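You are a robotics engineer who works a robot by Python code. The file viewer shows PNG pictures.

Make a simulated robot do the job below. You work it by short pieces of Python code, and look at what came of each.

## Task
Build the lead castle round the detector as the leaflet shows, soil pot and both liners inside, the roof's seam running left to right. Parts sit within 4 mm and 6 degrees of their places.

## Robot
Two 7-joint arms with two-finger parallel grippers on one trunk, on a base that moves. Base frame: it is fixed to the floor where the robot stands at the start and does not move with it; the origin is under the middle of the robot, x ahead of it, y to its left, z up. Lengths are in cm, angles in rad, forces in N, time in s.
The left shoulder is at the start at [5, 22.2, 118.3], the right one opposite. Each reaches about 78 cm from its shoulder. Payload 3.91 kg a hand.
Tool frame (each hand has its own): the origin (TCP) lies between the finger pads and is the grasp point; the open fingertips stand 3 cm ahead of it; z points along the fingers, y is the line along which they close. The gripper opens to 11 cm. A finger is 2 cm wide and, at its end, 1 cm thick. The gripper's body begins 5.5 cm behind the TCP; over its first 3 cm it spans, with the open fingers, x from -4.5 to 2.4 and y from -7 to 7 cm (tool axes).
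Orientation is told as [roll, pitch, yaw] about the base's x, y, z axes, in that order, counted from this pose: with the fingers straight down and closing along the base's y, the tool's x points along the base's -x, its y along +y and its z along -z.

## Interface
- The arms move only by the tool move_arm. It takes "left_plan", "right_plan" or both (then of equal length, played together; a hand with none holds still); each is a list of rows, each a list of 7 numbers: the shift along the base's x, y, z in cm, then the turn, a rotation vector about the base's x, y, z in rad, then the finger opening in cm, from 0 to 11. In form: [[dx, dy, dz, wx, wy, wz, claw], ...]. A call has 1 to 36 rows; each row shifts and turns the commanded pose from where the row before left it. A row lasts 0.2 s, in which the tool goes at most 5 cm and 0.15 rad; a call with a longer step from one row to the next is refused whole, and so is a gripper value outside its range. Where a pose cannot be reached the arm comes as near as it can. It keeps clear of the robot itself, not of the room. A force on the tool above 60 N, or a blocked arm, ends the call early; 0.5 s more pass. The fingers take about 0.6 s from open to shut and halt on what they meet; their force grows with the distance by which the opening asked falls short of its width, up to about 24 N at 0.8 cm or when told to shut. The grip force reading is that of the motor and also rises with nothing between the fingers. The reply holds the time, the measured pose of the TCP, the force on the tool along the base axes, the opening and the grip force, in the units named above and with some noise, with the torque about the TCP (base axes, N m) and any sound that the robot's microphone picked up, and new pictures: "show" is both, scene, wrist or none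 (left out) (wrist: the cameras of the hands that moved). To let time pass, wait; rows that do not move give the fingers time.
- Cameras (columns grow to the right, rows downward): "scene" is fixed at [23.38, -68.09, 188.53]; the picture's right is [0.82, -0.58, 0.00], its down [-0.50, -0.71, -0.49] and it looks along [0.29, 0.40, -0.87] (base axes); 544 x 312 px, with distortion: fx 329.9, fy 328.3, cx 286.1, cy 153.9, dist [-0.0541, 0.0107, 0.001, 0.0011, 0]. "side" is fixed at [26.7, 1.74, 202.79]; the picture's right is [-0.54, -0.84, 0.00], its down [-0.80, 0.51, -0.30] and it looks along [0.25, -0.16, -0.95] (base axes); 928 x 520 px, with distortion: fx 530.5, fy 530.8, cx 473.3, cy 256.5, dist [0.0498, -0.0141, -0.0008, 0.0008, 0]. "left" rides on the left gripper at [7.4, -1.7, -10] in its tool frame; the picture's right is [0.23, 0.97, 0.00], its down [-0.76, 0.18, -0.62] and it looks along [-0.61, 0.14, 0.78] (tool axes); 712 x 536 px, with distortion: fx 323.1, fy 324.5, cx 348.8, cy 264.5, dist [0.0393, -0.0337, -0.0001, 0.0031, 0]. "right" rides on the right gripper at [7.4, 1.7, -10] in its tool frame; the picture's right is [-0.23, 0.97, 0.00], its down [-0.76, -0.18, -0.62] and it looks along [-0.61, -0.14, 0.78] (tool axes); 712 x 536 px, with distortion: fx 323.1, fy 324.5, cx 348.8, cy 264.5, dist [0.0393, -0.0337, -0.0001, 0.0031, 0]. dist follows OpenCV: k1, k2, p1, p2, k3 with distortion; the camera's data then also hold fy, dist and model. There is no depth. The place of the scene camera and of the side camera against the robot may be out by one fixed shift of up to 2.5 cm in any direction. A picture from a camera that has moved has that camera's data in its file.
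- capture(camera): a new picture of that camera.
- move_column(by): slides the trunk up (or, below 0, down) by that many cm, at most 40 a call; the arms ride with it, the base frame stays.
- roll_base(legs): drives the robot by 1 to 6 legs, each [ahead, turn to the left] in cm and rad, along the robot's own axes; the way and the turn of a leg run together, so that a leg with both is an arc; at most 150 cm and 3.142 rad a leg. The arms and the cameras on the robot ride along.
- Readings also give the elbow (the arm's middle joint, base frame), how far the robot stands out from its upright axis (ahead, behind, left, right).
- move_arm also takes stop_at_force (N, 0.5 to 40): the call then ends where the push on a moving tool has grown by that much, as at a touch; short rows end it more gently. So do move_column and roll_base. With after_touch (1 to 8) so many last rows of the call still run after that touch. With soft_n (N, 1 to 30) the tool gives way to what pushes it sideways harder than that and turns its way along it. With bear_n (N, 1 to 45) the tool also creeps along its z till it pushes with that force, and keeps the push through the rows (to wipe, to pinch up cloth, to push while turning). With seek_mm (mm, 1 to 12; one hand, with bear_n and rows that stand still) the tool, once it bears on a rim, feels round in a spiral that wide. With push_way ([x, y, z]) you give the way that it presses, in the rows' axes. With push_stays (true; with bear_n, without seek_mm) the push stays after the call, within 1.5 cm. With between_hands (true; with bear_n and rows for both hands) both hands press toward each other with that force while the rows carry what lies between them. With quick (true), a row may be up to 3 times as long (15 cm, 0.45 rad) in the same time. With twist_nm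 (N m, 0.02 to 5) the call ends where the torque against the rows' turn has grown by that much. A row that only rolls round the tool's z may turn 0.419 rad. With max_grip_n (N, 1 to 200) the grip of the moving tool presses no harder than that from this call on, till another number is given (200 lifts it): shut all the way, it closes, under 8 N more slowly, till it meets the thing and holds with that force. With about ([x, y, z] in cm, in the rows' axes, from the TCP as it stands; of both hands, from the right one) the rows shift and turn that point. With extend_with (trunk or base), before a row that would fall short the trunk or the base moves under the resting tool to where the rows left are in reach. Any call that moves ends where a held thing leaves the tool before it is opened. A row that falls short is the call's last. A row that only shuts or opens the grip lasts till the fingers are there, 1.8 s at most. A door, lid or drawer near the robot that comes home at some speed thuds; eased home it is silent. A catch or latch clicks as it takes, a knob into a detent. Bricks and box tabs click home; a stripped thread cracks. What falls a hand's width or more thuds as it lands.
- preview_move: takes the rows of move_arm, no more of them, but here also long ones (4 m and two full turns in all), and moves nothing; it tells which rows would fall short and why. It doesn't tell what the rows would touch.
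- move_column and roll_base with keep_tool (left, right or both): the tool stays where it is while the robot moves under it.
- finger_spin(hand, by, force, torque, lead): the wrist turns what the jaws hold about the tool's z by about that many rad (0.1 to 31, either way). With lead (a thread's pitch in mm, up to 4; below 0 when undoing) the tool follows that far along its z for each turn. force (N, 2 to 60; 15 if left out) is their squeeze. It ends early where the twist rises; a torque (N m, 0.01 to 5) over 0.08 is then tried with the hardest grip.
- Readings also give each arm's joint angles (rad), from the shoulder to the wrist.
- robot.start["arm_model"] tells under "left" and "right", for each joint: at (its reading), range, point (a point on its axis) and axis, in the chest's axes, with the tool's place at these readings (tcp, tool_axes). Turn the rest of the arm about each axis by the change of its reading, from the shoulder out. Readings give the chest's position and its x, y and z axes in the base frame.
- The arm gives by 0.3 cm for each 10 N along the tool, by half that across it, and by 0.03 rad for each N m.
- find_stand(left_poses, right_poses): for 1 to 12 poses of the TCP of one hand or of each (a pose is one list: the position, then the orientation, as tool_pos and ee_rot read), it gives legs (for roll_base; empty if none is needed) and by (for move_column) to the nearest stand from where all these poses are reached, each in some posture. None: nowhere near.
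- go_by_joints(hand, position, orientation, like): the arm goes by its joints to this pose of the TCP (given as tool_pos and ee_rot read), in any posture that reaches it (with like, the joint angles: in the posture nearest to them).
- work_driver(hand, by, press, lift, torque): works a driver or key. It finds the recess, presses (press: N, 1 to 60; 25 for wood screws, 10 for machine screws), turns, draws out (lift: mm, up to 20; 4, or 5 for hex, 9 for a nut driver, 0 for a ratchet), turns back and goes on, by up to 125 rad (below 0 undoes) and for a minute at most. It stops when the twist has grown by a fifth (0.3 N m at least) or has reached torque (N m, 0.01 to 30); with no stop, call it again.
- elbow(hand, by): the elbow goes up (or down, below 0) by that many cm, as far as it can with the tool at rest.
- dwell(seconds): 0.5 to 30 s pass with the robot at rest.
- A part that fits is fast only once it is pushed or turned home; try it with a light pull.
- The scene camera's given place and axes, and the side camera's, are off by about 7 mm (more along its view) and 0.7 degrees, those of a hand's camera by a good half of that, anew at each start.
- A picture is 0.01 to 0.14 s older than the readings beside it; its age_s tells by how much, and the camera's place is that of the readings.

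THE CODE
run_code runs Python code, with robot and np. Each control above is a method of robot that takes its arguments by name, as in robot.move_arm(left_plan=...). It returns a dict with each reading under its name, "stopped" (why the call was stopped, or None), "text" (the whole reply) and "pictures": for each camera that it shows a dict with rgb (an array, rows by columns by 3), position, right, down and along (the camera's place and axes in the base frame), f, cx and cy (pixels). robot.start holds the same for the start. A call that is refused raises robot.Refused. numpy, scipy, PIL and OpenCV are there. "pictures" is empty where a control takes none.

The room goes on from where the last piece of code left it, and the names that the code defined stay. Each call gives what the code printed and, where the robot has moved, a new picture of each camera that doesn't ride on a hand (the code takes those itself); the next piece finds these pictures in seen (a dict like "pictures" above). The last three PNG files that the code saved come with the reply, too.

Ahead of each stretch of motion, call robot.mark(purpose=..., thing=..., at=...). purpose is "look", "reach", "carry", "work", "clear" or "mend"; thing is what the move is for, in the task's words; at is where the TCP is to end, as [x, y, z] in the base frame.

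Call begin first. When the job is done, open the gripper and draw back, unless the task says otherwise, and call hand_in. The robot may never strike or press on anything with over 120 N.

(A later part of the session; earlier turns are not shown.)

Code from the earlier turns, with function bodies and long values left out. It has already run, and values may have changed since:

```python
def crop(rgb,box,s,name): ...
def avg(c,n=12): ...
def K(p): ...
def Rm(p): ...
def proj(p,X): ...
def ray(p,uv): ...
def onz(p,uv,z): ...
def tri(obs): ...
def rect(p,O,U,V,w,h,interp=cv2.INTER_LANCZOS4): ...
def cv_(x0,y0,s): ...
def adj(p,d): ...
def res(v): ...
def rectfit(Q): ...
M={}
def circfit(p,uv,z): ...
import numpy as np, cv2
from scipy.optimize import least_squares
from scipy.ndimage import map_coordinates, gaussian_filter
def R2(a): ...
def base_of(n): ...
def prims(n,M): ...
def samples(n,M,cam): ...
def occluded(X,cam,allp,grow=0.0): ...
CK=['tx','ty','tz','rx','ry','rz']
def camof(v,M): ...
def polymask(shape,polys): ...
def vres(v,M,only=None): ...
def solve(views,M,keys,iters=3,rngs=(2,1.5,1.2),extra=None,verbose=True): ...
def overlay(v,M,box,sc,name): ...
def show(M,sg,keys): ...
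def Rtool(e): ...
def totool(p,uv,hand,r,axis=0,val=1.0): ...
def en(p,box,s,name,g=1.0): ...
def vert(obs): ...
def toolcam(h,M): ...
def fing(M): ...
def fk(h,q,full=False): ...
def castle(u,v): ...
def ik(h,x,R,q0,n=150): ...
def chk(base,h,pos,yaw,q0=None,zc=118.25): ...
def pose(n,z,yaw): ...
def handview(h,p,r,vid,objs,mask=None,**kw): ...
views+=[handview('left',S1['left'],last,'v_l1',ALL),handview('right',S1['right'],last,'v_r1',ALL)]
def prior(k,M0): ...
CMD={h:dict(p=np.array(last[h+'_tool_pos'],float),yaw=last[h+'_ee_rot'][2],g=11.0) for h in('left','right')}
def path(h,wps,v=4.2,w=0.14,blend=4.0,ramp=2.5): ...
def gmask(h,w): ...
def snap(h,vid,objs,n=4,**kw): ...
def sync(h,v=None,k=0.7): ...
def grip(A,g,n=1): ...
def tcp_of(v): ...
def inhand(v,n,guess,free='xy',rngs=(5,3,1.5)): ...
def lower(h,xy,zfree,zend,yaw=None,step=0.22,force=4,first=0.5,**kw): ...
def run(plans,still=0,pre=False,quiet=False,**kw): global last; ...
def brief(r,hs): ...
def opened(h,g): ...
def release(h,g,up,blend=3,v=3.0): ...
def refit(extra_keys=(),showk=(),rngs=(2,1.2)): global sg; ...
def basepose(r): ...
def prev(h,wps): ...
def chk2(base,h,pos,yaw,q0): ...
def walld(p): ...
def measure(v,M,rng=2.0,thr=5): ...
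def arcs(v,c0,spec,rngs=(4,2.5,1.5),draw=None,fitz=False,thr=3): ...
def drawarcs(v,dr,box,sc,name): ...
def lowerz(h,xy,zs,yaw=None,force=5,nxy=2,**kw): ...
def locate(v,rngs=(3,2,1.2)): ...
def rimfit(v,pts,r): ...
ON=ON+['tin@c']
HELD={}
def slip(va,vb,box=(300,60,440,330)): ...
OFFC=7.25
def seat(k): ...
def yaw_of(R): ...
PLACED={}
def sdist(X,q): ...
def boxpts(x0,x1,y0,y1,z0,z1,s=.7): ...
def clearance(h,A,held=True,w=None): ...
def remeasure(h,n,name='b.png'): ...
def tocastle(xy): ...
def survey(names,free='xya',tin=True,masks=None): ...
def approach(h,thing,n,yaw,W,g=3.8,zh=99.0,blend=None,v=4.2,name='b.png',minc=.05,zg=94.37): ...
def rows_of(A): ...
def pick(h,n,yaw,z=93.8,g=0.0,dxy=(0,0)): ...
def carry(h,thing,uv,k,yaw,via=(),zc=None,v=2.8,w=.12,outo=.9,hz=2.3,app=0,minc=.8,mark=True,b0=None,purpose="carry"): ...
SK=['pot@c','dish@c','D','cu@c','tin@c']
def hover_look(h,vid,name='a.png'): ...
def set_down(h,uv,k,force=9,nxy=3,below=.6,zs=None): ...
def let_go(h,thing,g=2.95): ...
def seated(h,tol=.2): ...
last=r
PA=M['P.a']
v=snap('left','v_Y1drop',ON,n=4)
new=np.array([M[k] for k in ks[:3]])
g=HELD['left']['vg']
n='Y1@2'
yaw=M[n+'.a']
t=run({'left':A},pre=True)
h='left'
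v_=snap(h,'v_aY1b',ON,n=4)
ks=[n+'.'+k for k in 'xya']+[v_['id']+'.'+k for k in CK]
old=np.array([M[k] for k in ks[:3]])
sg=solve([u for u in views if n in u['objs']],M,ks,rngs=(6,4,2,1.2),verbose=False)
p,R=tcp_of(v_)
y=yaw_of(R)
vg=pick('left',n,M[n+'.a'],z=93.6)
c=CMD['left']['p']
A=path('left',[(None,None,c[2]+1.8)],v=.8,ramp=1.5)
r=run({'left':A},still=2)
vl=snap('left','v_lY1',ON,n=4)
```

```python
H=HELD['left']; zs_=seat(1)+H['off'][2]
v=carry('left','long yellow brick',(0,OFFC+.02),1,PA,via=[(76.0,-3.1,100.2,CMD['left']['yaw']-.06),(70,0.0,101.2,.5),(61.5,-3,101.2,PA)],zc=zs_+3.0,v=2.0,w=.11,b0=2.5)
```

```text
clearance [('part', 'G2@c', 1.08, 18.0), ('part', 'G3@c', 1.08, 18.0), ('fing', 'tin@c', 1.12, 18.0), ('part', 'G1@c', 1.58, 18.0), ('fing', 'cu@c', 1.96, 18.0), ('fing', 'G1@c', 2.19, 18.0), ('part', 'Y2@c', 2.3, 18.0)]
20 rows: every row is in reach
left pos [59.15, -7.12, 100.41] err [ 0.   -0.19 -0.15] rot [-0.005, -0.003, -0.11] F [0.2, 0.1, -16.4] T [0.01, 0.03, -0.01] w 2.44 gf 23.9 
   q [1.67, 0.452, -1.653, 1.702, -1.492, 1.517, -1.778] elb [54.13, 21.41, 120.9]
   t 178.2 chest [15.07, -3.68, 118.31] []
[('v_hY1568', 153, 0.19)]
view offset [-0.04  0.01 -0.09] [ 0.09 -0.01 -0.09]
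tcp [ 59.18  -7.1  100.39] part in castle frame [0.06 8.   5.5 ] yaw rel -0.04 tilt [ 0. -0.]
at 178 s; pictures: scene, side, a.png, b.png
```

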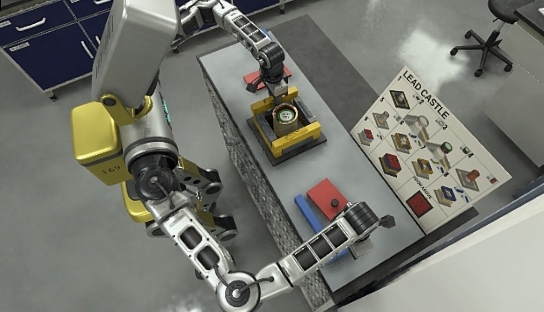

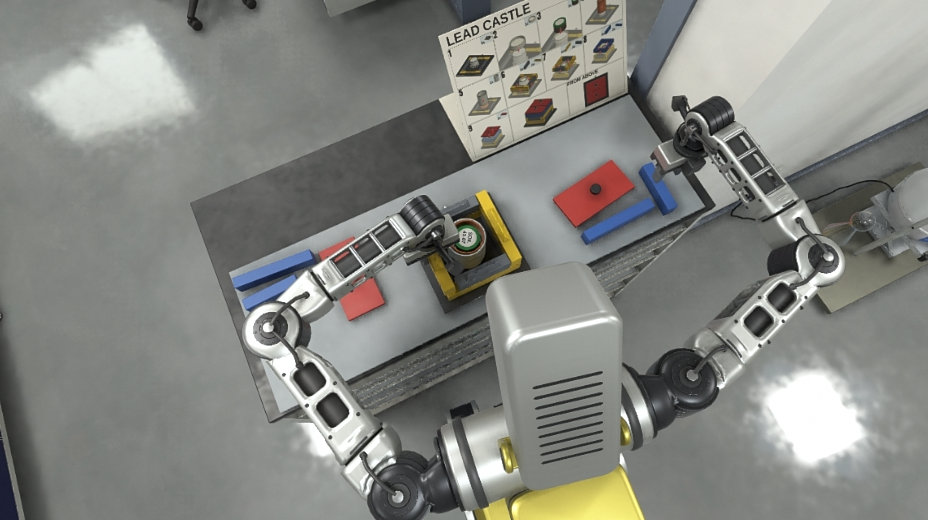

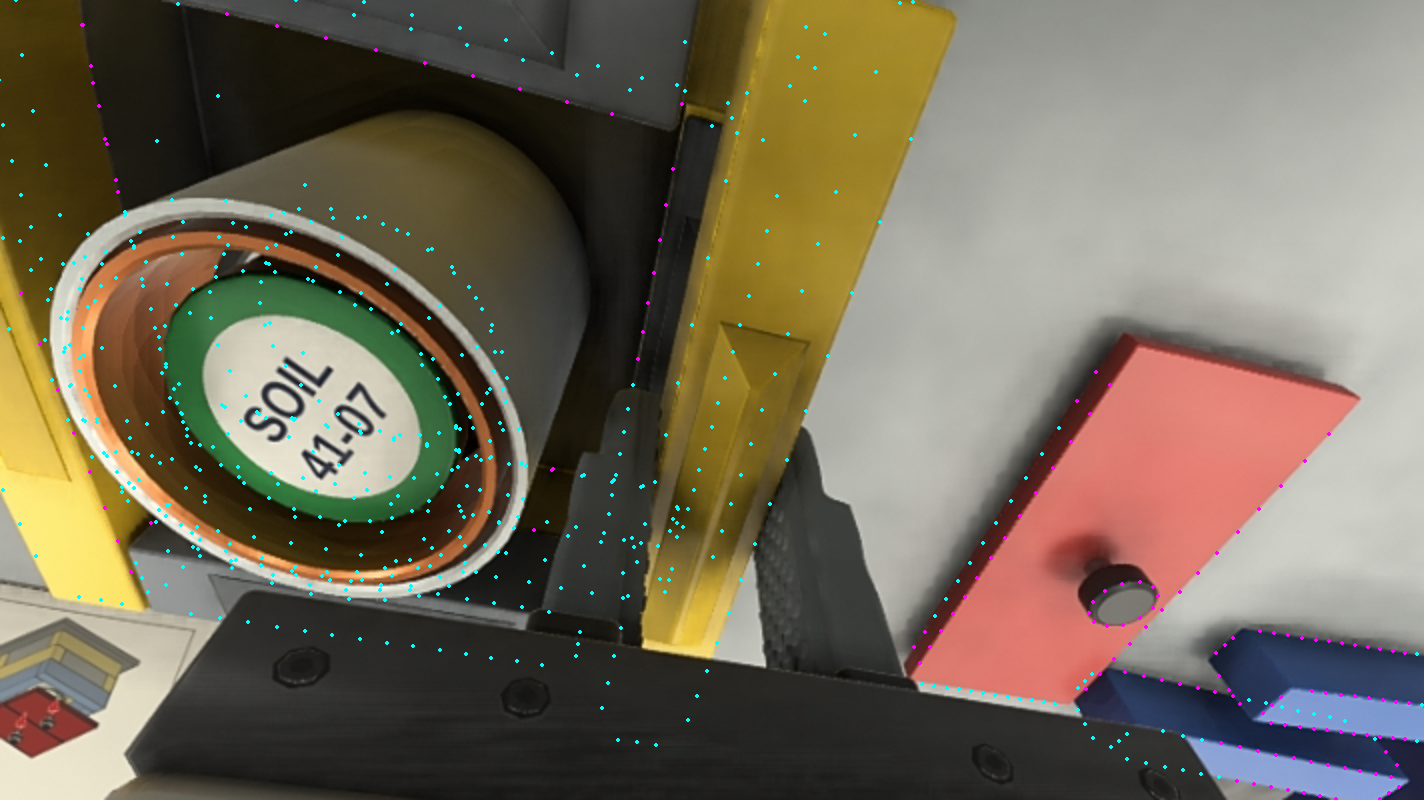

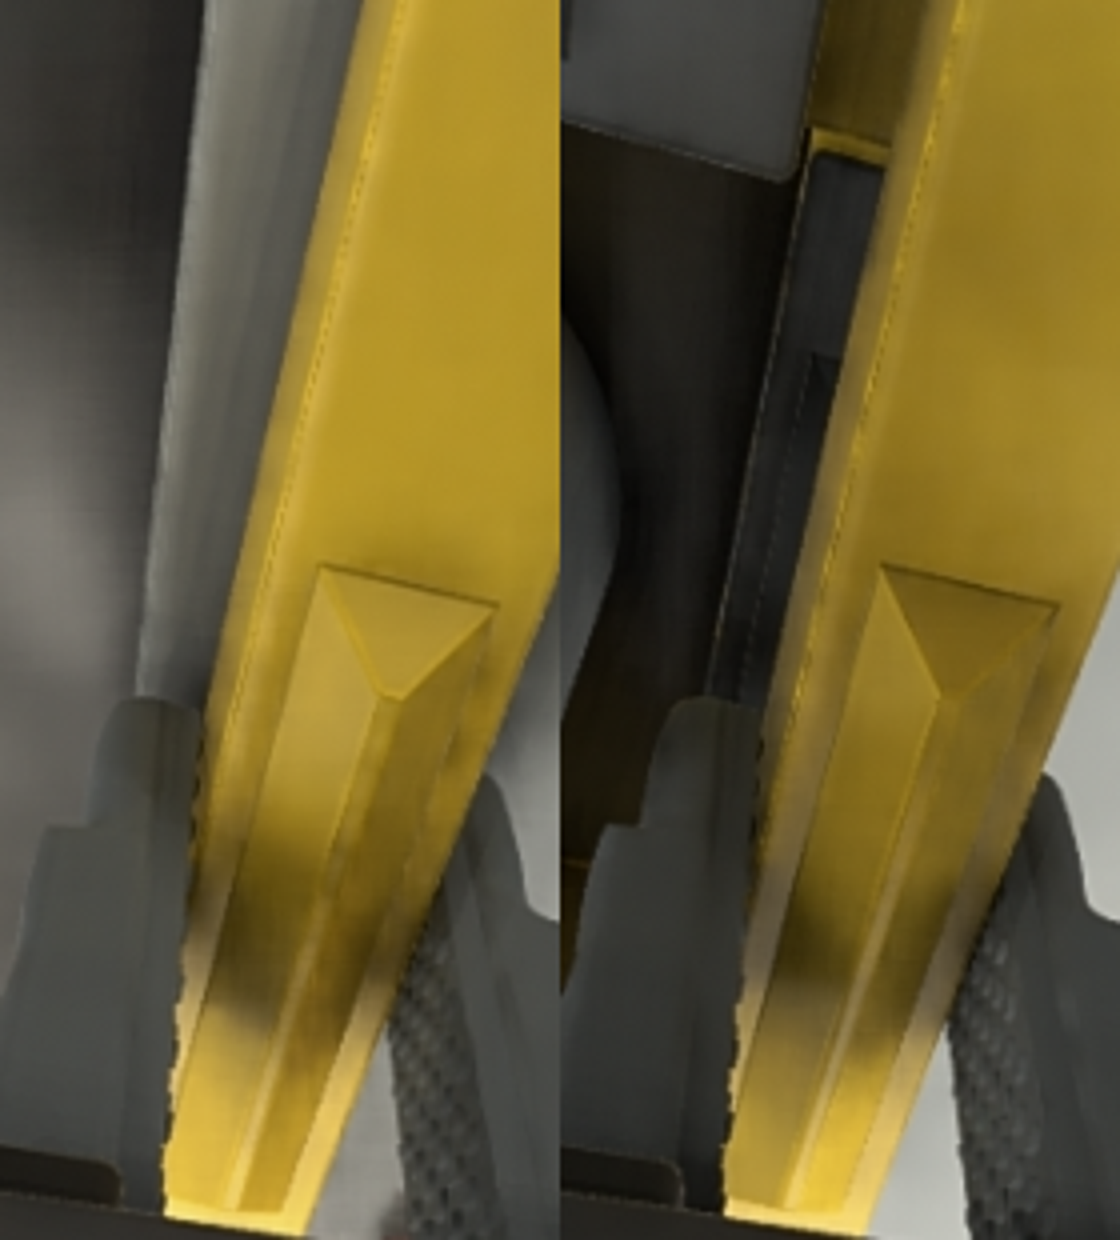

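```python
print({k:round(M[k],2) for k in M if k.startswith(('tin','cu','pot','dish','D.'))})
def rim(v,c0,z,r0,r1,ch,mask=None,draw=None):
    """centre and radius of a bright rim line in a hand picture"""
    p=camof(v,M); img=ch(gaussian_filter(v['p']['f32'],(.6,.6,0))); c=np.array(c0[:2],float)
    for it in range(4):
        t=np.linspace(0,2*np.pi,90,endpoint=False); rr=np.linspace(r0,r1,61); E=np.c_[np.cos(t),np.sin(t)]
        X=np.concatenate([c+rr[None,:,None]*E[:,None],np.full((90,61,1),z)],-1).reshape(-1,3); uv=proj(p,X)
        I=map_coordinates(img,[uv[:,1],uv[:,0]],order=1).reshape(90,61); w=np.clip(I-(I.max(1,keepdims=True)*.75+I.min(1,keepdims=True)*.25),0,None); rm=(w*rr).sum(1)/(w.sum(1)+1e-9)
        ii=np.clip(uv.round().astype(int),0,[711,535]); ok=~v['mask'][ii[:,1],ii[:,0]].reshape(90,61).any(1)&(uv.reshape(90,61,2)>0).all((1,2))
        s=least_squares(lambda x:(rm-x[2]-E@x[:2])[ok],[0,0,(r0+r1)/2],loss='cauchy',f_scale=.03); c=c+s.x[:2]
    return tocastle(c).round(2),round(s.x[2],2),int(ok.sum()),round(float(np.median(np.abs(s.fun))),3)
c0=[M['tin@c.x'],M['tin@c.y']]
for z in (100.3,100.5,100.7):
    print(z,'grey',rim(v,c0,z,3.7,4.25,lambda a:a.min(-1)),'copper',rim(v,castle(0,0),z,3.2,3.8,lambda a:a[...,0]-a[...,2]))
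print('pot',tocastle(arcs(v,[58.35,-15.08],[(99.35,2.02,180,170)],rngs=(8,4,2))[0]).round(2))
```

```text
{'D.r': np.float64(2.66), 'D.z': np.float64(95.79), 'D.r2': np.float64(3.0), 'D.z2': np.float64(91.6), 'dish.x': np.float64(52.41), 'dish.y': np.float64(11.57), 'dish.r': np.float64(3.18), 'dish.h': np.float64(1.61), 'pot.x': np.float64(61.34), 'pot.y': np.float64(1.59), 'pot.r': np.float64(2.73), 'pot.h': np.float64(3.08), 'tin.x': np.float64(63.62), 'tin.y': np.float64(24.06), 'tin.r': np.float64(4.07), 'tin.h': np.float64(9.08), 'cu.x': np.float64(68.08), 'cu.y': np.float64(-51.52), 'cu.r': np.float64(3.54), 'cu.h': np.float64(9.13), 'dish@g.x': np.float64(52.52), 'dish@g.y': np.float64(11.55), 'dish@g.z': np.float64(89.88), 'dish@h.x': np.float64(58.16), 'dish@h.y': np.float64(-15.2), 'dish@h.z': np.float64(98.55), 'dish@c.x': np.float64(58.32), 'dish@c.y': np.float64(-15.03), 'dish@c.z': np.float64(95.27), 'pot@g.x': np.float64(61.29), 'pot@g.y': np.float64(1.72), 'pot@g.z': np.float64(90.0), 'pot@h.x': np.float64(58.14), 'pot@h.y': np.float64(-15.11), 'pot@h.z': np.float64(99.26), 'pot@c.x': 58.3, 'pot@c.y': -15.05, 'pot@c.z': 96.2, 'tin.ri': np.float64(3.77), 'cu.ri': np.float64(3.29), 'cu@g.x': np.float64(68.11), 'cu@g.y': np.float64(-51.35), 'cu@g.z': np.float64(90.0), 'cu@h.x': np.float64(58.01), 'cu@h.y': np.float64(-14.97), 'cu@h.z': np.float64(91.85), 'cu@c.x': 58.24, 'cu@c.y': -15.08, 'cu@c.z': np.float64(91.28), 'tin@g.x': np.float64(63.59), 'tin@g.y': np.float64(24.02), 'tin@g.z': np.float64(90.02), 'tin@h.x': np.float64(58.3), 'tin@h.y': np.float64(-14.93), 'tin@h.z': np.float64(91.57), 'tin@c.x': np.float64(58.22), 'tin@c.y': np.float64(-14.77), 'tin@c.z': np.float64(91.38)}
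100.3 grey (array([-0.01,  0.28]), np.float64(3.98), 80, 0.008) copper (array([0.  , 0.15]), np.float64(3.49), 90, 0.01)
100.5 grey (array([-0.16,  0.39]), np.float64(3.9), 79, 0.008) copper (array([-0.15,  0.26]), np.float64(3.42), 90, 0.01)
100.7 grey (array([-0.31,  0.49]), np.float64(3.82), 77, 0.008) copper (array([-0.3 ,  0.37]), np.float64(3.36), 90, 0.01)
pot [0.09 0.05]
at 178 s; pictures: none, as the robot has not moved
```

```python
robot.mark(purpose="carry",thing="long yellow brick",at=[*castle(0,OFFC),zs_])
v=set_down('left',(0,OFFC+.02),1,force=12); print(last['stopped'], last['left_ft_force'])
for z in (100.35,100.45):
    print(z,'grey',rim(v,castle(-.1,.1),z,3.65,4.25,lambda a:a.min(-1)),'copper',rim(v,castle(-.1,.1),z,3.2,3.8,lambda a:a[...,0]-a[...,2]))
```

```text
left pos [58.98, -7.85, 98.56] err [-0.07 -0.02  0.  ] rot [-0.003, -0.003, -0.11] F [0.6, -0.2, -14.5] T [0.0, -0.08, -0.01] w 2.44 gf 23.9 
   q [1.634, 0.429, -1.672, 1.691, -1.525, 1.485, -1.766] elb [54.17, 20.73, 119.93]
   t 180.8 chest [15.05, -3.7, 118.31] []
   stopped: stopped in row 9 (left hand): the force on th of 9
[('v_sY1578', 109, 0.21)]
view offset [-0.07 -0.02 -0.01] [ 0.03 -0.02 -0.12]
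tcp [58.91 -7.84 98.54] part in castle frame [-0.13  7.23  3.65] yaw rel -0.06 tilt [ 0. -0.]
height over seat 0.28
stopped in row 9 (left hand): the force on the tool changed by as much as was asked; the commanded pose now lies on the row's line, as far along as the tool got [0.6, -0.2, -14.5]
100.35 grey (array([0.05, 0.13]), np.float64(4.02), 45, 0.003) copper (array([0.06, 0.04]), np.float64(3.52), 57, 0.016)
100.45 grey (array([-0.04,  0.19]), np.float64(3.97), 44, 0.003) copper (array([-0.03,  0.1 ]), np.float64(3.48), 57, 0.017)
at 181 s; pictures: scene, side, a.png
```

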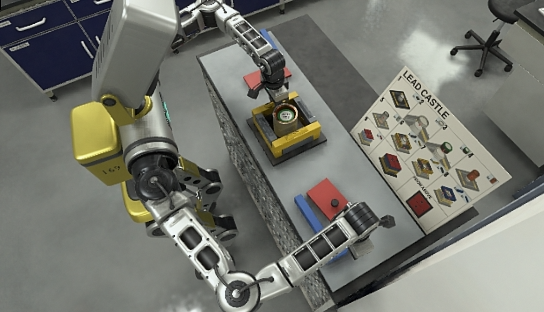

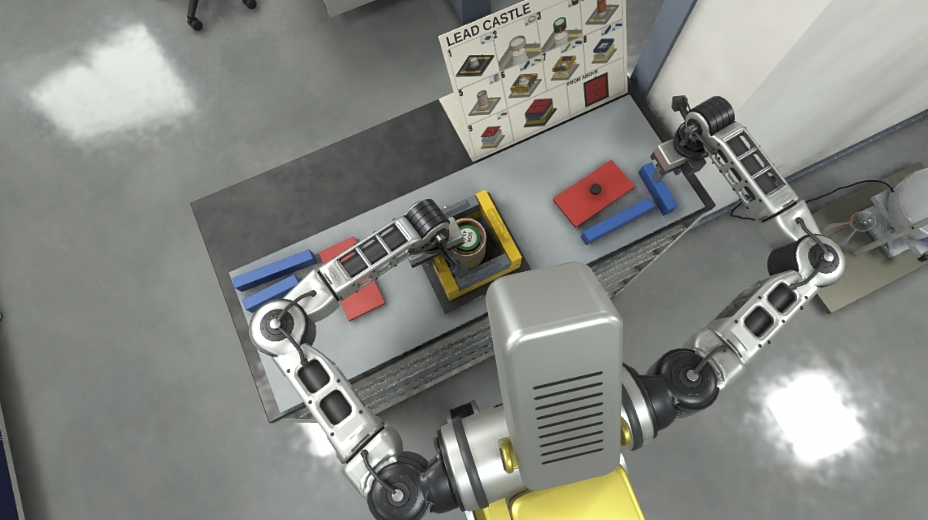

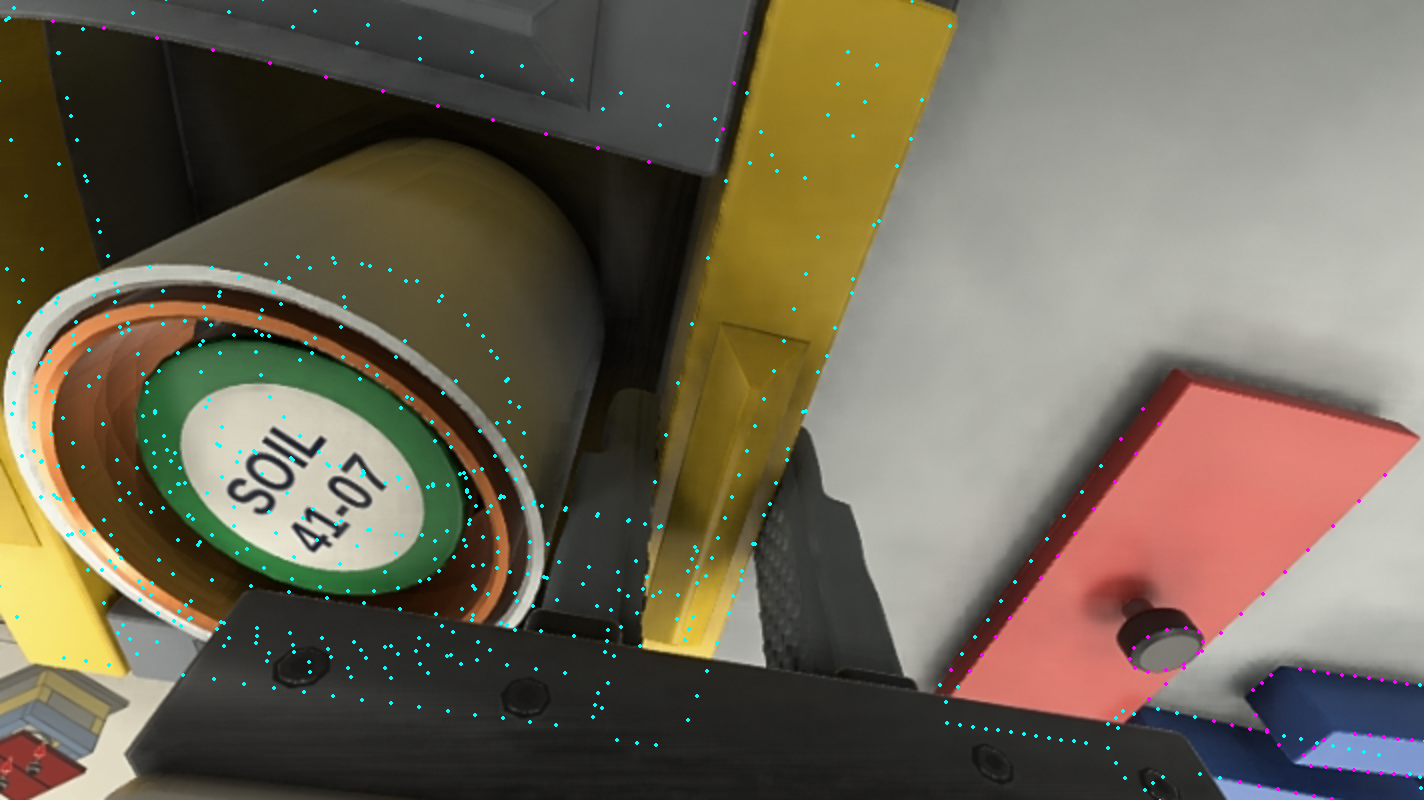

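```python
seated('left'); vs=v; out=let_go('left','long yellow brick',g=2.8)
vo=snap('left','v_oY1',ON,n=4); vo['skip']=SK+['Y1@c']; p,R=locate(vo); print(p)
slip(vs,vo,(280,0,500,330))
for z in (100.45,):
    print(z,'grey',rim(vo,castle(-.1,.0),z,3.65,4.25,lambda a:a.min(-1)),'copper',rim(vo,castle(-.1,.0),z,3.2,3.8,lambda a:a[...,0]-a[...,2]))
M2=dict(M); vo2=dict(vo); vo2['skip']=[n for n in ON if n not in('Y1@c',)]
sg=solve([vo2],M2,['Y1@c.x','Y1@c.y','Y1@c.z'],rngs=(6,4,2,1.2)); print(tocastle([M2['Y1@c.x'],M2['Y1@c.y']]),M2['Y1@c.z']-seat(1),sg)
overlay(vo,M,(0,0,712,400),2.0,'a.png')
```

```text
opened to 2.86 F [0.1, 0.1, -0.8]
[('v_oY1', 106, 0.2)]
view offset [-0.03 -0.05 -0.02] [-0.01 -0.01 -0.02]
[58.96 -7.76 98.48]
100.45 grey (array([ 0.03, -0.26]), np.float64(3.94), 40, 0.009) copper (array([ 0.04, -0.1 ]), np.float64(3.49), 55, 0.012)
[('v_oY1', 12, 0.16)]
[-0.    7.24] 0.3085468154214652 {'Y1@c.x': np.float64(0.993796315681943), 'Y1@c.y': np.float64(0.11272072186077012), 'Y1@c.z': np.float64(0.08566710445558534)}
at 182 s; pictures: scene, side, b.png, a.png
```

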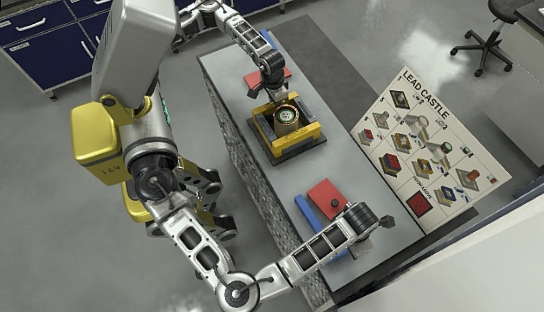

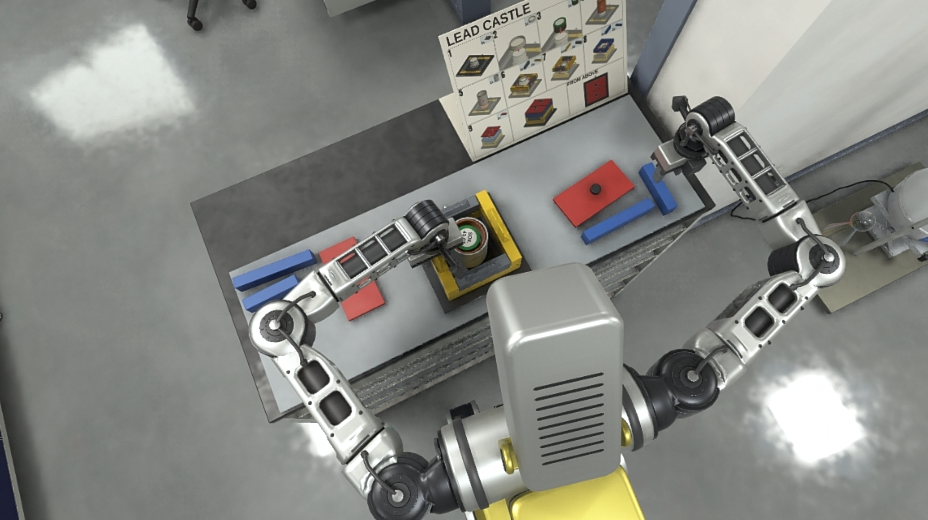

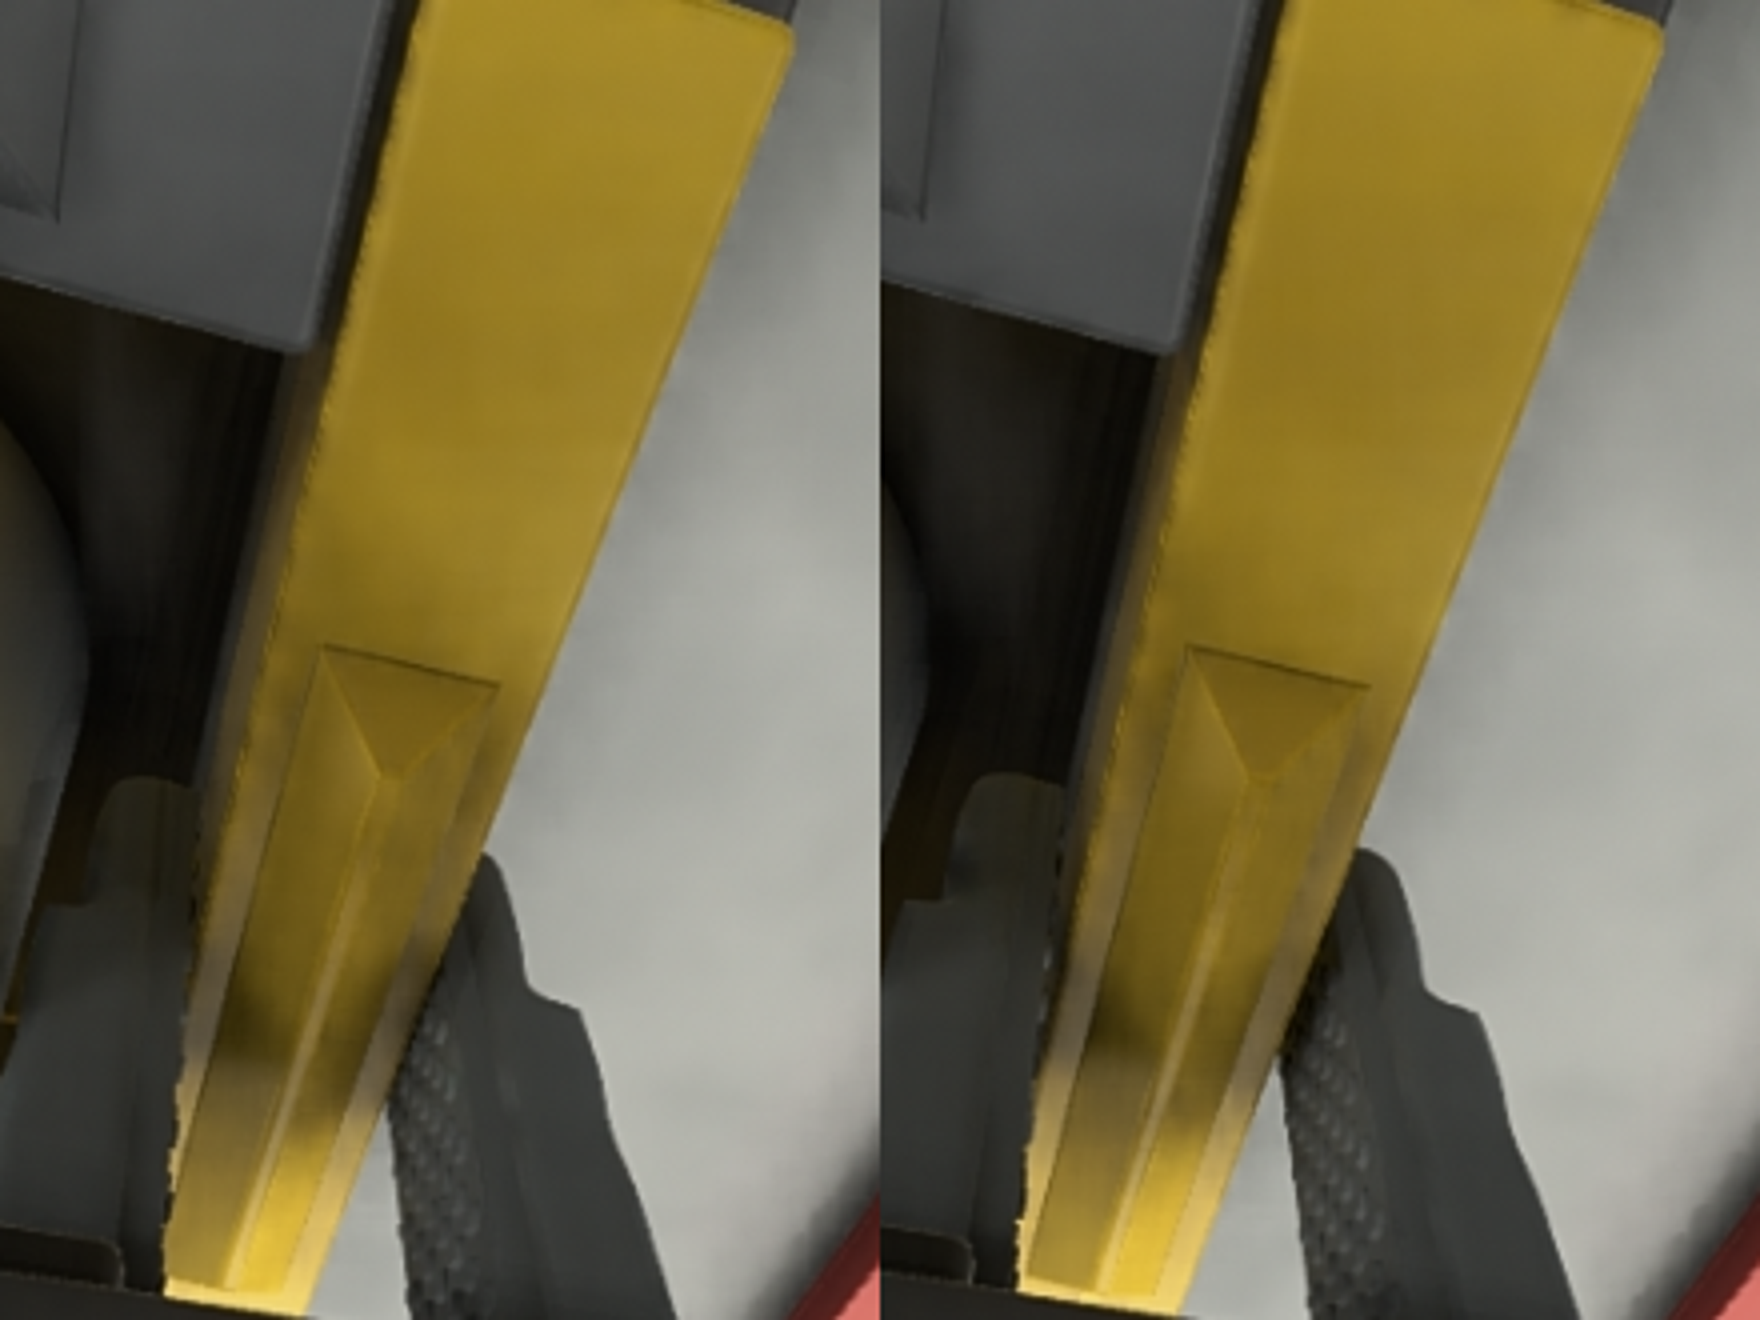

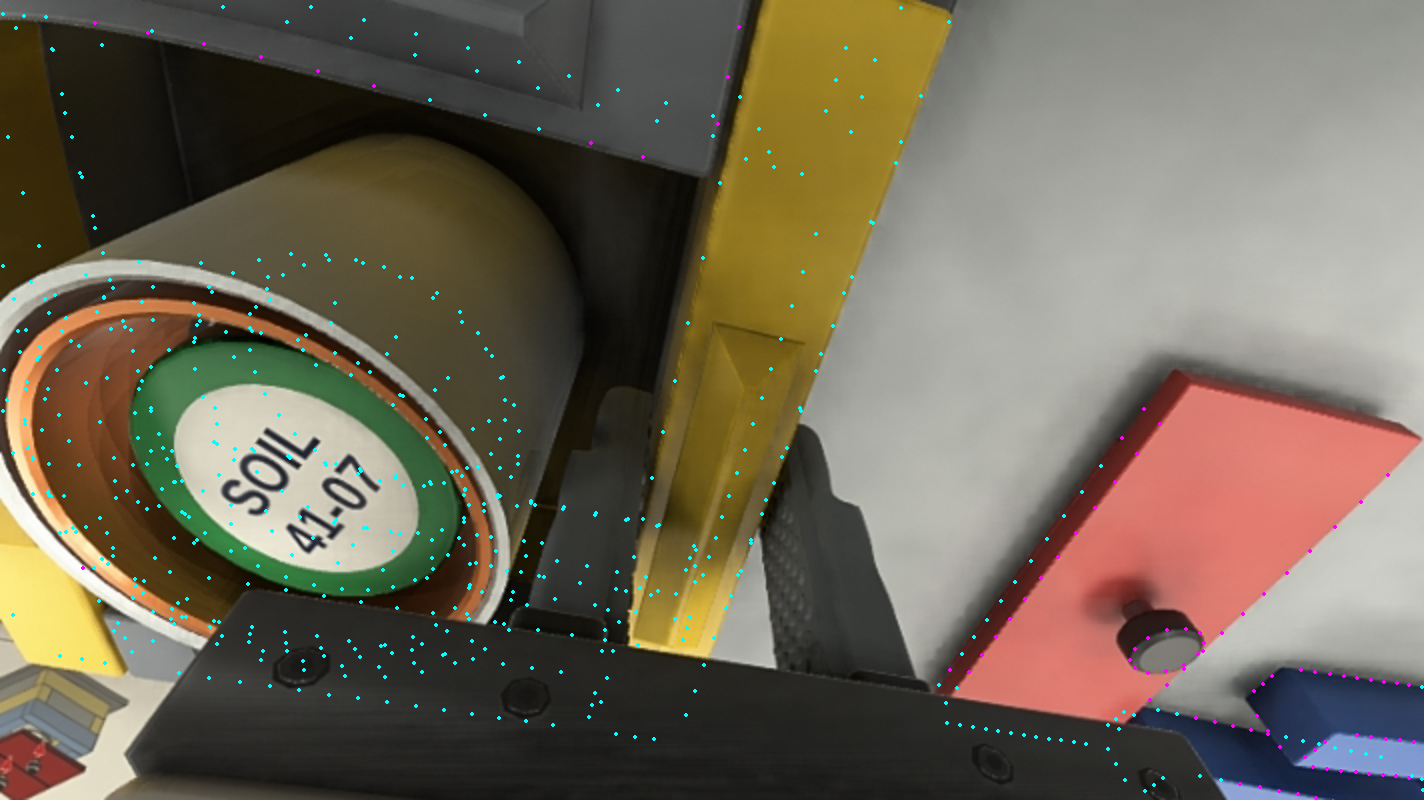

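```python
vs_=[u for u in views if u['id'] in('v_aY1','v_aY1b')]+[vo,HELD['right']['vs'],HELD['right']['v']]
vs_=list({u['id']:u for u in vs_}.values()); print([u['id'] for u in vs_])
for nm in ['G2@c','G3@c','Y2@c','G1@c','Y4@c','Y1@c']:
    M2=dict(M); U=[]
    for u in vs_:
        if nm in u['objs']:
            u2=dict(u); u2['skip']=[m for m in u['objs'] if m!=nm]; U.append(u2)
    try:
        sg=solve(U,M2,[nm+'.'+k for k in 'xyz'],rngs=(6,4,2,1.2),verbose=False)
        print(nm,(tocastle([M2[nm+'.x'],M2[nm+'.y']])-PLACED[nm][0]).round(2),'dz',round(M2[nm+'.z']-M[nm+'.z'],2),{k:round(float(x),2) for k,x in sg.items()})
    except Exception as e: print(nm,e)
u=[u for u in views if u['id']=='v_aY1b'][0]; en(u['p'],(470,0,712,200),6,'a.png',.7)
en(vo['p'],(0,200,160,360),6,'b.png',.7)
```

```text
['v_aY1', 'v_aY1b', 'v_oY1', 'v_sY4518']
G2@c [0.   0.08] dz -0.02 {'G2@c.x': 0.01, 'G2@c.y': 0.01, 'G2@c.z': 0.05}
G3@c [ 0.07 -0.  ] dz 0.01 {'G3@c.x': 0.19, 'G3@c.y': 0.03, 'G3@c.z': 0.98}
Y2@c [0.17 0.02] dz 0.35 {'Y2@c.x': 0.01, 'Y2@c.y': 0.01, 'Y2@c.z': 0.03}
G1@c [0.13 0.06] dz 0.0 {'G1@c.x': 0.03, 'G1@c.y': 0.01, 'G1@c.z': 0.03}
Y4@c [0.   0.15] dz -0.15 {'Y4@c.x': 1.0, 'Y4@c.y': 0.72, 'Y4@c.z': 0.7}
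Y1@c [-0.   -0.03] dz 0.31 {'Y1@c.x': 0.99, 'Y1@c.y': 0.11, 'Y1@c.z': 0.09}
at 182 s; pictures: a.png, b.png
```

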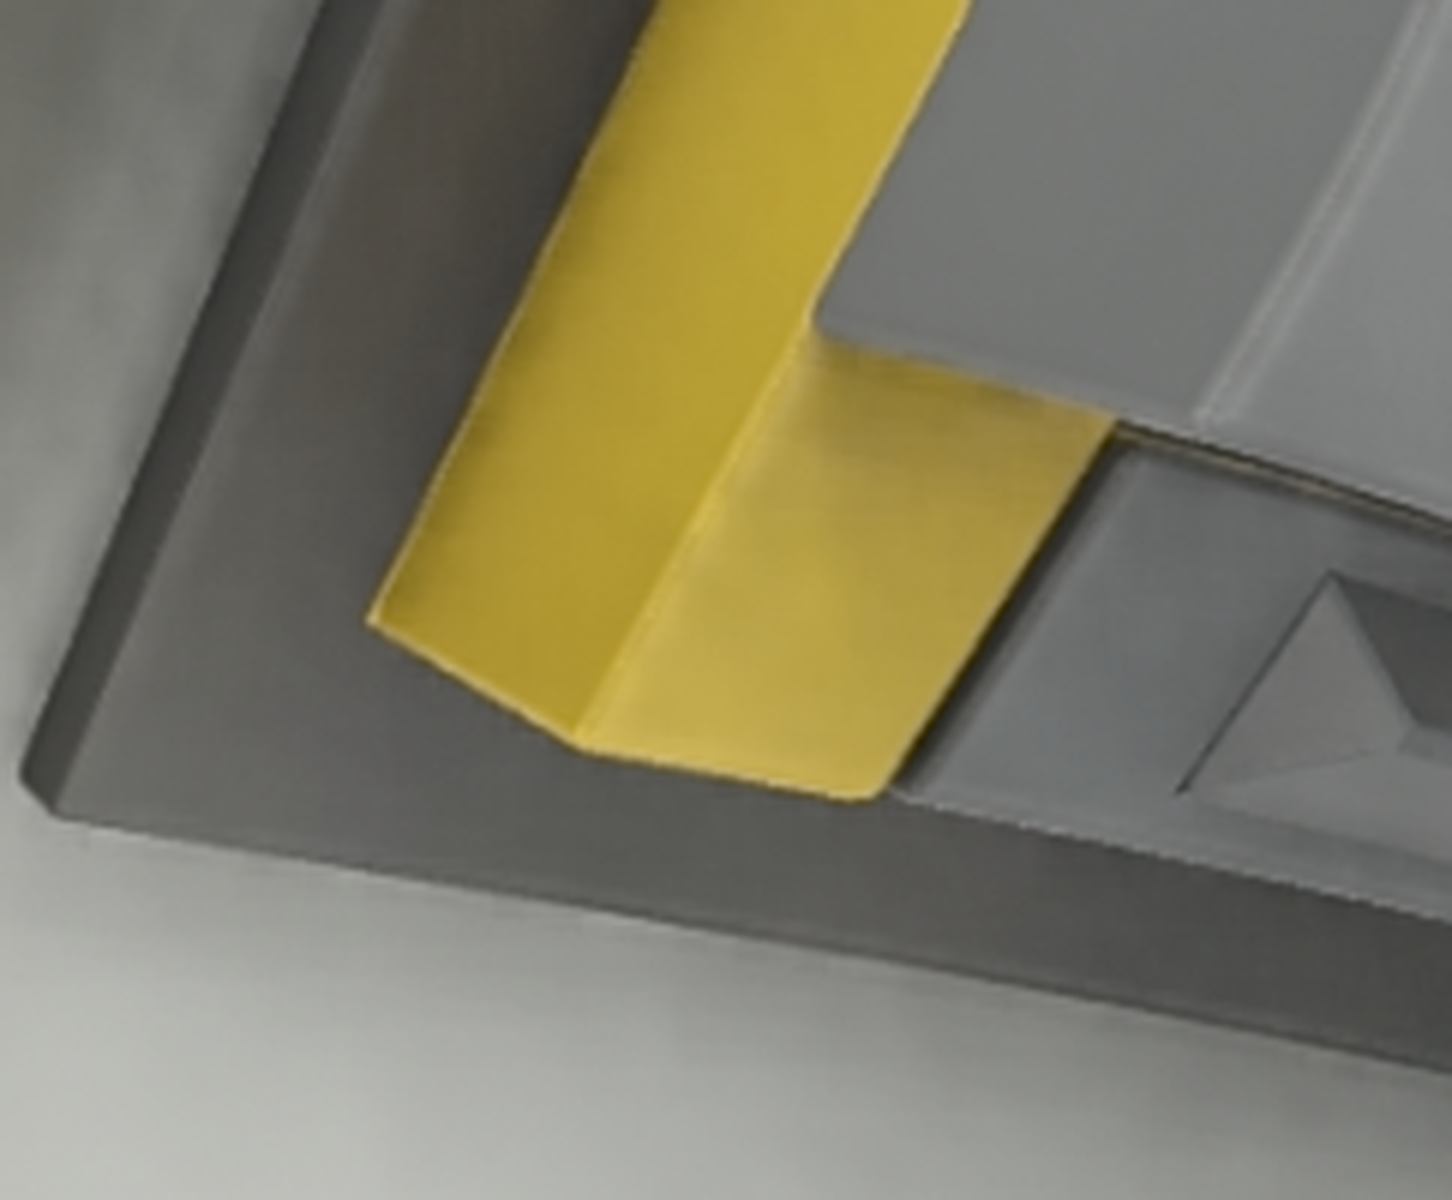

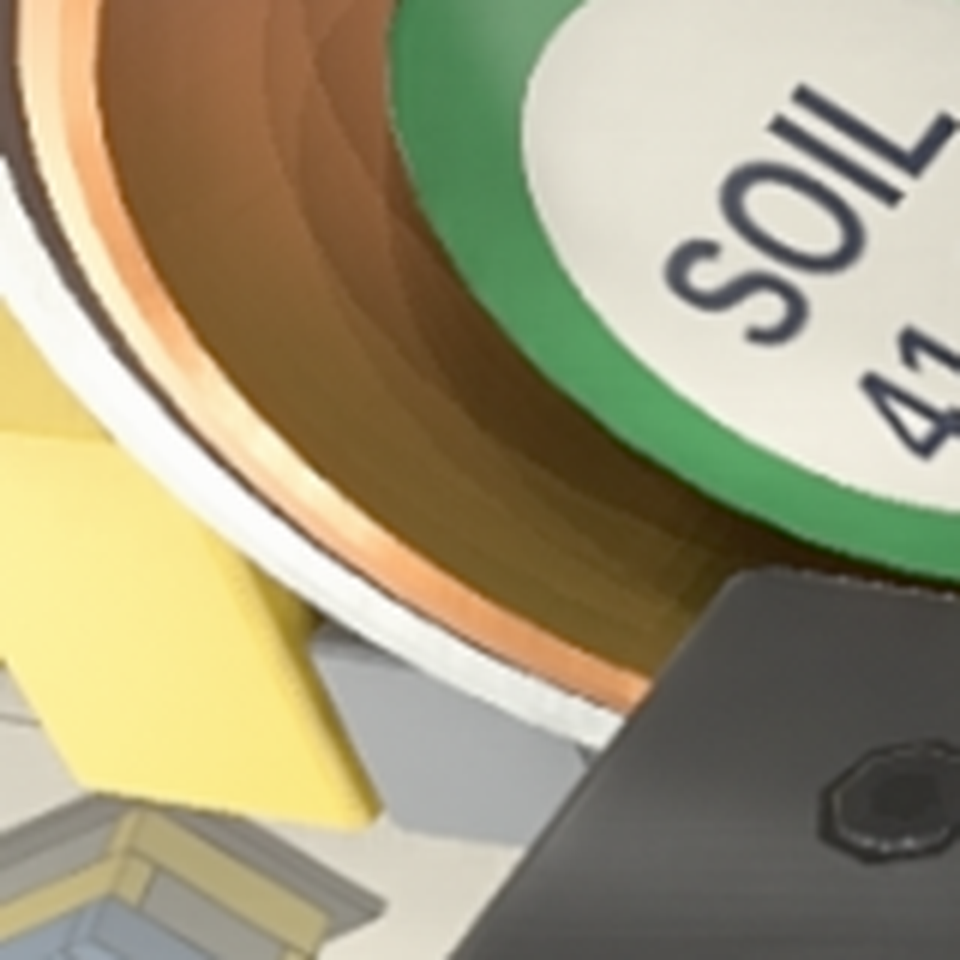

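```python
def seat(k): return M['P.z']+.08+k*(M['H']+.11)
for nm in ['G2@c','G3@c','Y4@c','Y1@c']: M[nm+'.z']+=.12
M['tin@c.x'],M['tin@c.y']=castle(0,-.24); M['cu@c.x'],M['cu@c.y']=castle(0,-.08)
CMD['left']['p']=p.copy(); c=CMD['left']['p']
v=approach('left','short blue brick','B2',M['B2.a'],[(c[0],c[1]+.03,103.0),(66,10,102,.8)],g=3.6,zh=99.0,blend=[1.2,6],zg=93.7,minc=.05)
```

```text
clearance [('fing', 'Y1@c', 0.04, 1.4), ('fing', 'tin@c', 0.6, 0.0), ('fing', 'G1@c', 0.84, 0.0), ('fing', 'cu@c', 0.97, 0.0), ('fing', 'pot@c', 1.7, 0.0), ('fing', 'dish@c', 1.72, 0.0), ('fing', 'D', 2.26, 0.0)]
15 rows: every row is in reach
Traceback (most recent call last):
  File "code88", line 5, in <module>
    v=approach('left','short blue brick','B2',M['B2.a'],[(c[0],c[1]+.03,103.0),(66,10,102,.8)],g=3.6,zh=99.0,blend=[1.2,6],zg=93.7,minc=.05)
  File "code58", line 6, in approach
    c=clearance(h,A,held=False); t=run({h:A},pre=True); assert 'every row' in t and c>minc
                                                               ^^^^^^^^^^^^^^^^^^^^^^^^^^^
AssertionError
at 182 s; pictures: scene, side
```

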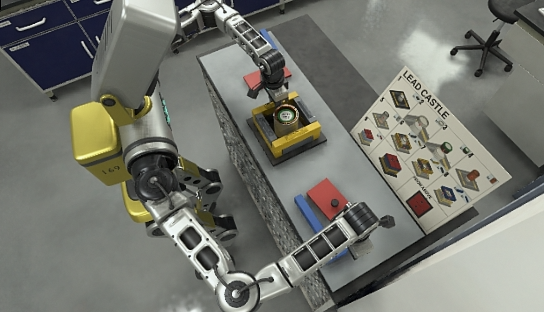

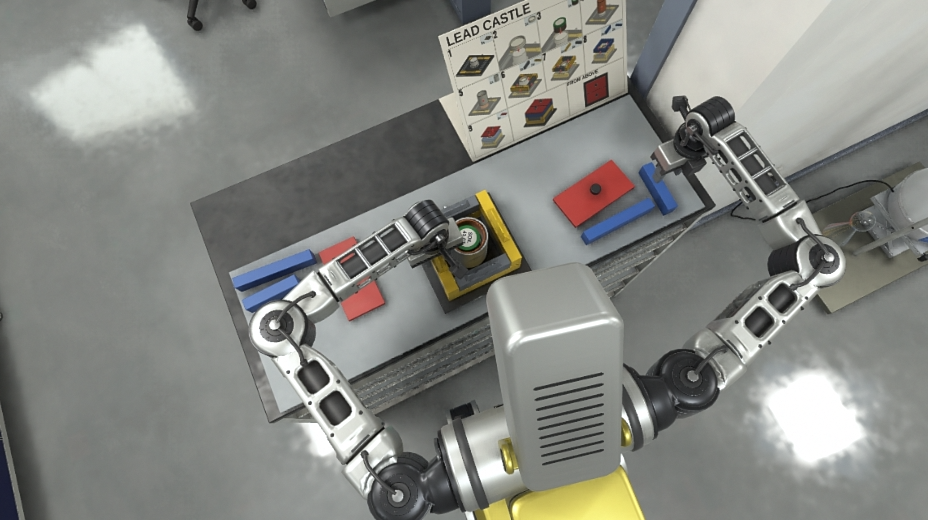

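```python
c=CMD['left']['p']
for zz in (103.4,103.8,104.2):
    A=path('left',[(c[0],c[1]-.03,zz),(66,10,102,.8),(M['B2.x'],M['B2.y'],99,M['B2.a'])],blend=[1.2,6]); cl=clearance('left',A,held=False); print(A[:4].round(2))
    if cl>.08: break
v=approach('left','short blue brick','B2',M['B2.a'],[(c[0],c[1]-.03,zz),(66,10,102,.8)],g=3.6,zh=99.0,blend=[1.2,6],zg=93.7,minc=.07)
us,uc,M2=survey(['Y1@c','Y4@c','G3@c','G2@c'])
en(us['p'],(395,175,545,325),7,'a.png'); en(uc['p'],(240,85,340,175),10,'c.png')
```

```text
clearance [('fing', 'Y1@c', 0.14, 1.4), ('fing', 'tin@c', 0.59, 1.0), ('fing', 'G1@c', 0.84, 0.0), ('fing', 'cu@c', 0.96, 1.0), ('fing', 'pot@c', 1.7, 0.5), ('fing', 'dish@c', 1.72, 1.0), ('fing', 'D', 2.26, 0.2)]
[[ 58.96  -7.76  98.48  -0.11   2.8 ]
 [ 58.96  -7.76  99.77  -0.11   2.8 ]
 [ 58.99  -7.73 102.66  -0.11   2.8 ]
 [ 59.98  -5.22 103.2    0.02   2.8 ]]
clearance [('fing', 'Y1@c', 0.14, 1.4), ('fing', 'tin@c', 0.59, 1.0), ('fing', 'G1@c', 0.84, 0.0), ('fing', 'cu@c', 0.96, 1.0), ('fing', 'pot@c', 1.7, 0.5), ('fing', 'dish@c', 1.72, 1.0), ('fing', 'D', 2.26, 0.2)]
15 rows: every row is in reach
left pos [72.26, 25.27, 98.91] err [-0.03  0.11 -0.09] rot [-0.007, 0.0, 1.496] F [0.7, 0.8, -0.8] T [0.0, 0.01, -0.01] w 3.62 gf 0.1 
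   q [1.648, 1.066, -1.703, 1.351, -1.524, 1.511, -1.138] elb [46.18, 37.57, 119.16]
   t 185.6 chest [15.06, -3.86, 118.56] []
B2.x 72.29±0.01; B2.y 25.16±0.01; B2.a 85.74±0.15; v_aB2.tx 0.07±0.03; v_aB2.ty -0.00±0.03; v_aB2.tz -0.03±0.04; v_aB2.rx -0.01±0.07; v_aB2.ry -0.03±0.07; v_aB2.rz -0.02±0.07
moved by [-0. -0.  0.]
[('s_a', 94, 0.11), ('s_b', 132, 0.1)]
Y1@c off its place [-0.04  0.02] dz 0.0 yaw -0.07 ± 0.1 0.04
Y4@c off its place [ 0.13 -0.01] dz 0.0 yaw -0.05 ± 0.1 0.04
G3@c off its place [ 0.05 -0.22] dz 0.0 yaw -0.05 ± 0.05 0.1
G2@c off its place [ 0.08 -0.26] dz 0.0 yaw -0.21 ± 0.04 0.1
grey liner off the axis [-0.03 -0.2 ] r 3.94
pot off the axis [ 0.14 -0.03]
at 186 s; pictures: scene, side, b.png, a.png, c.png
```

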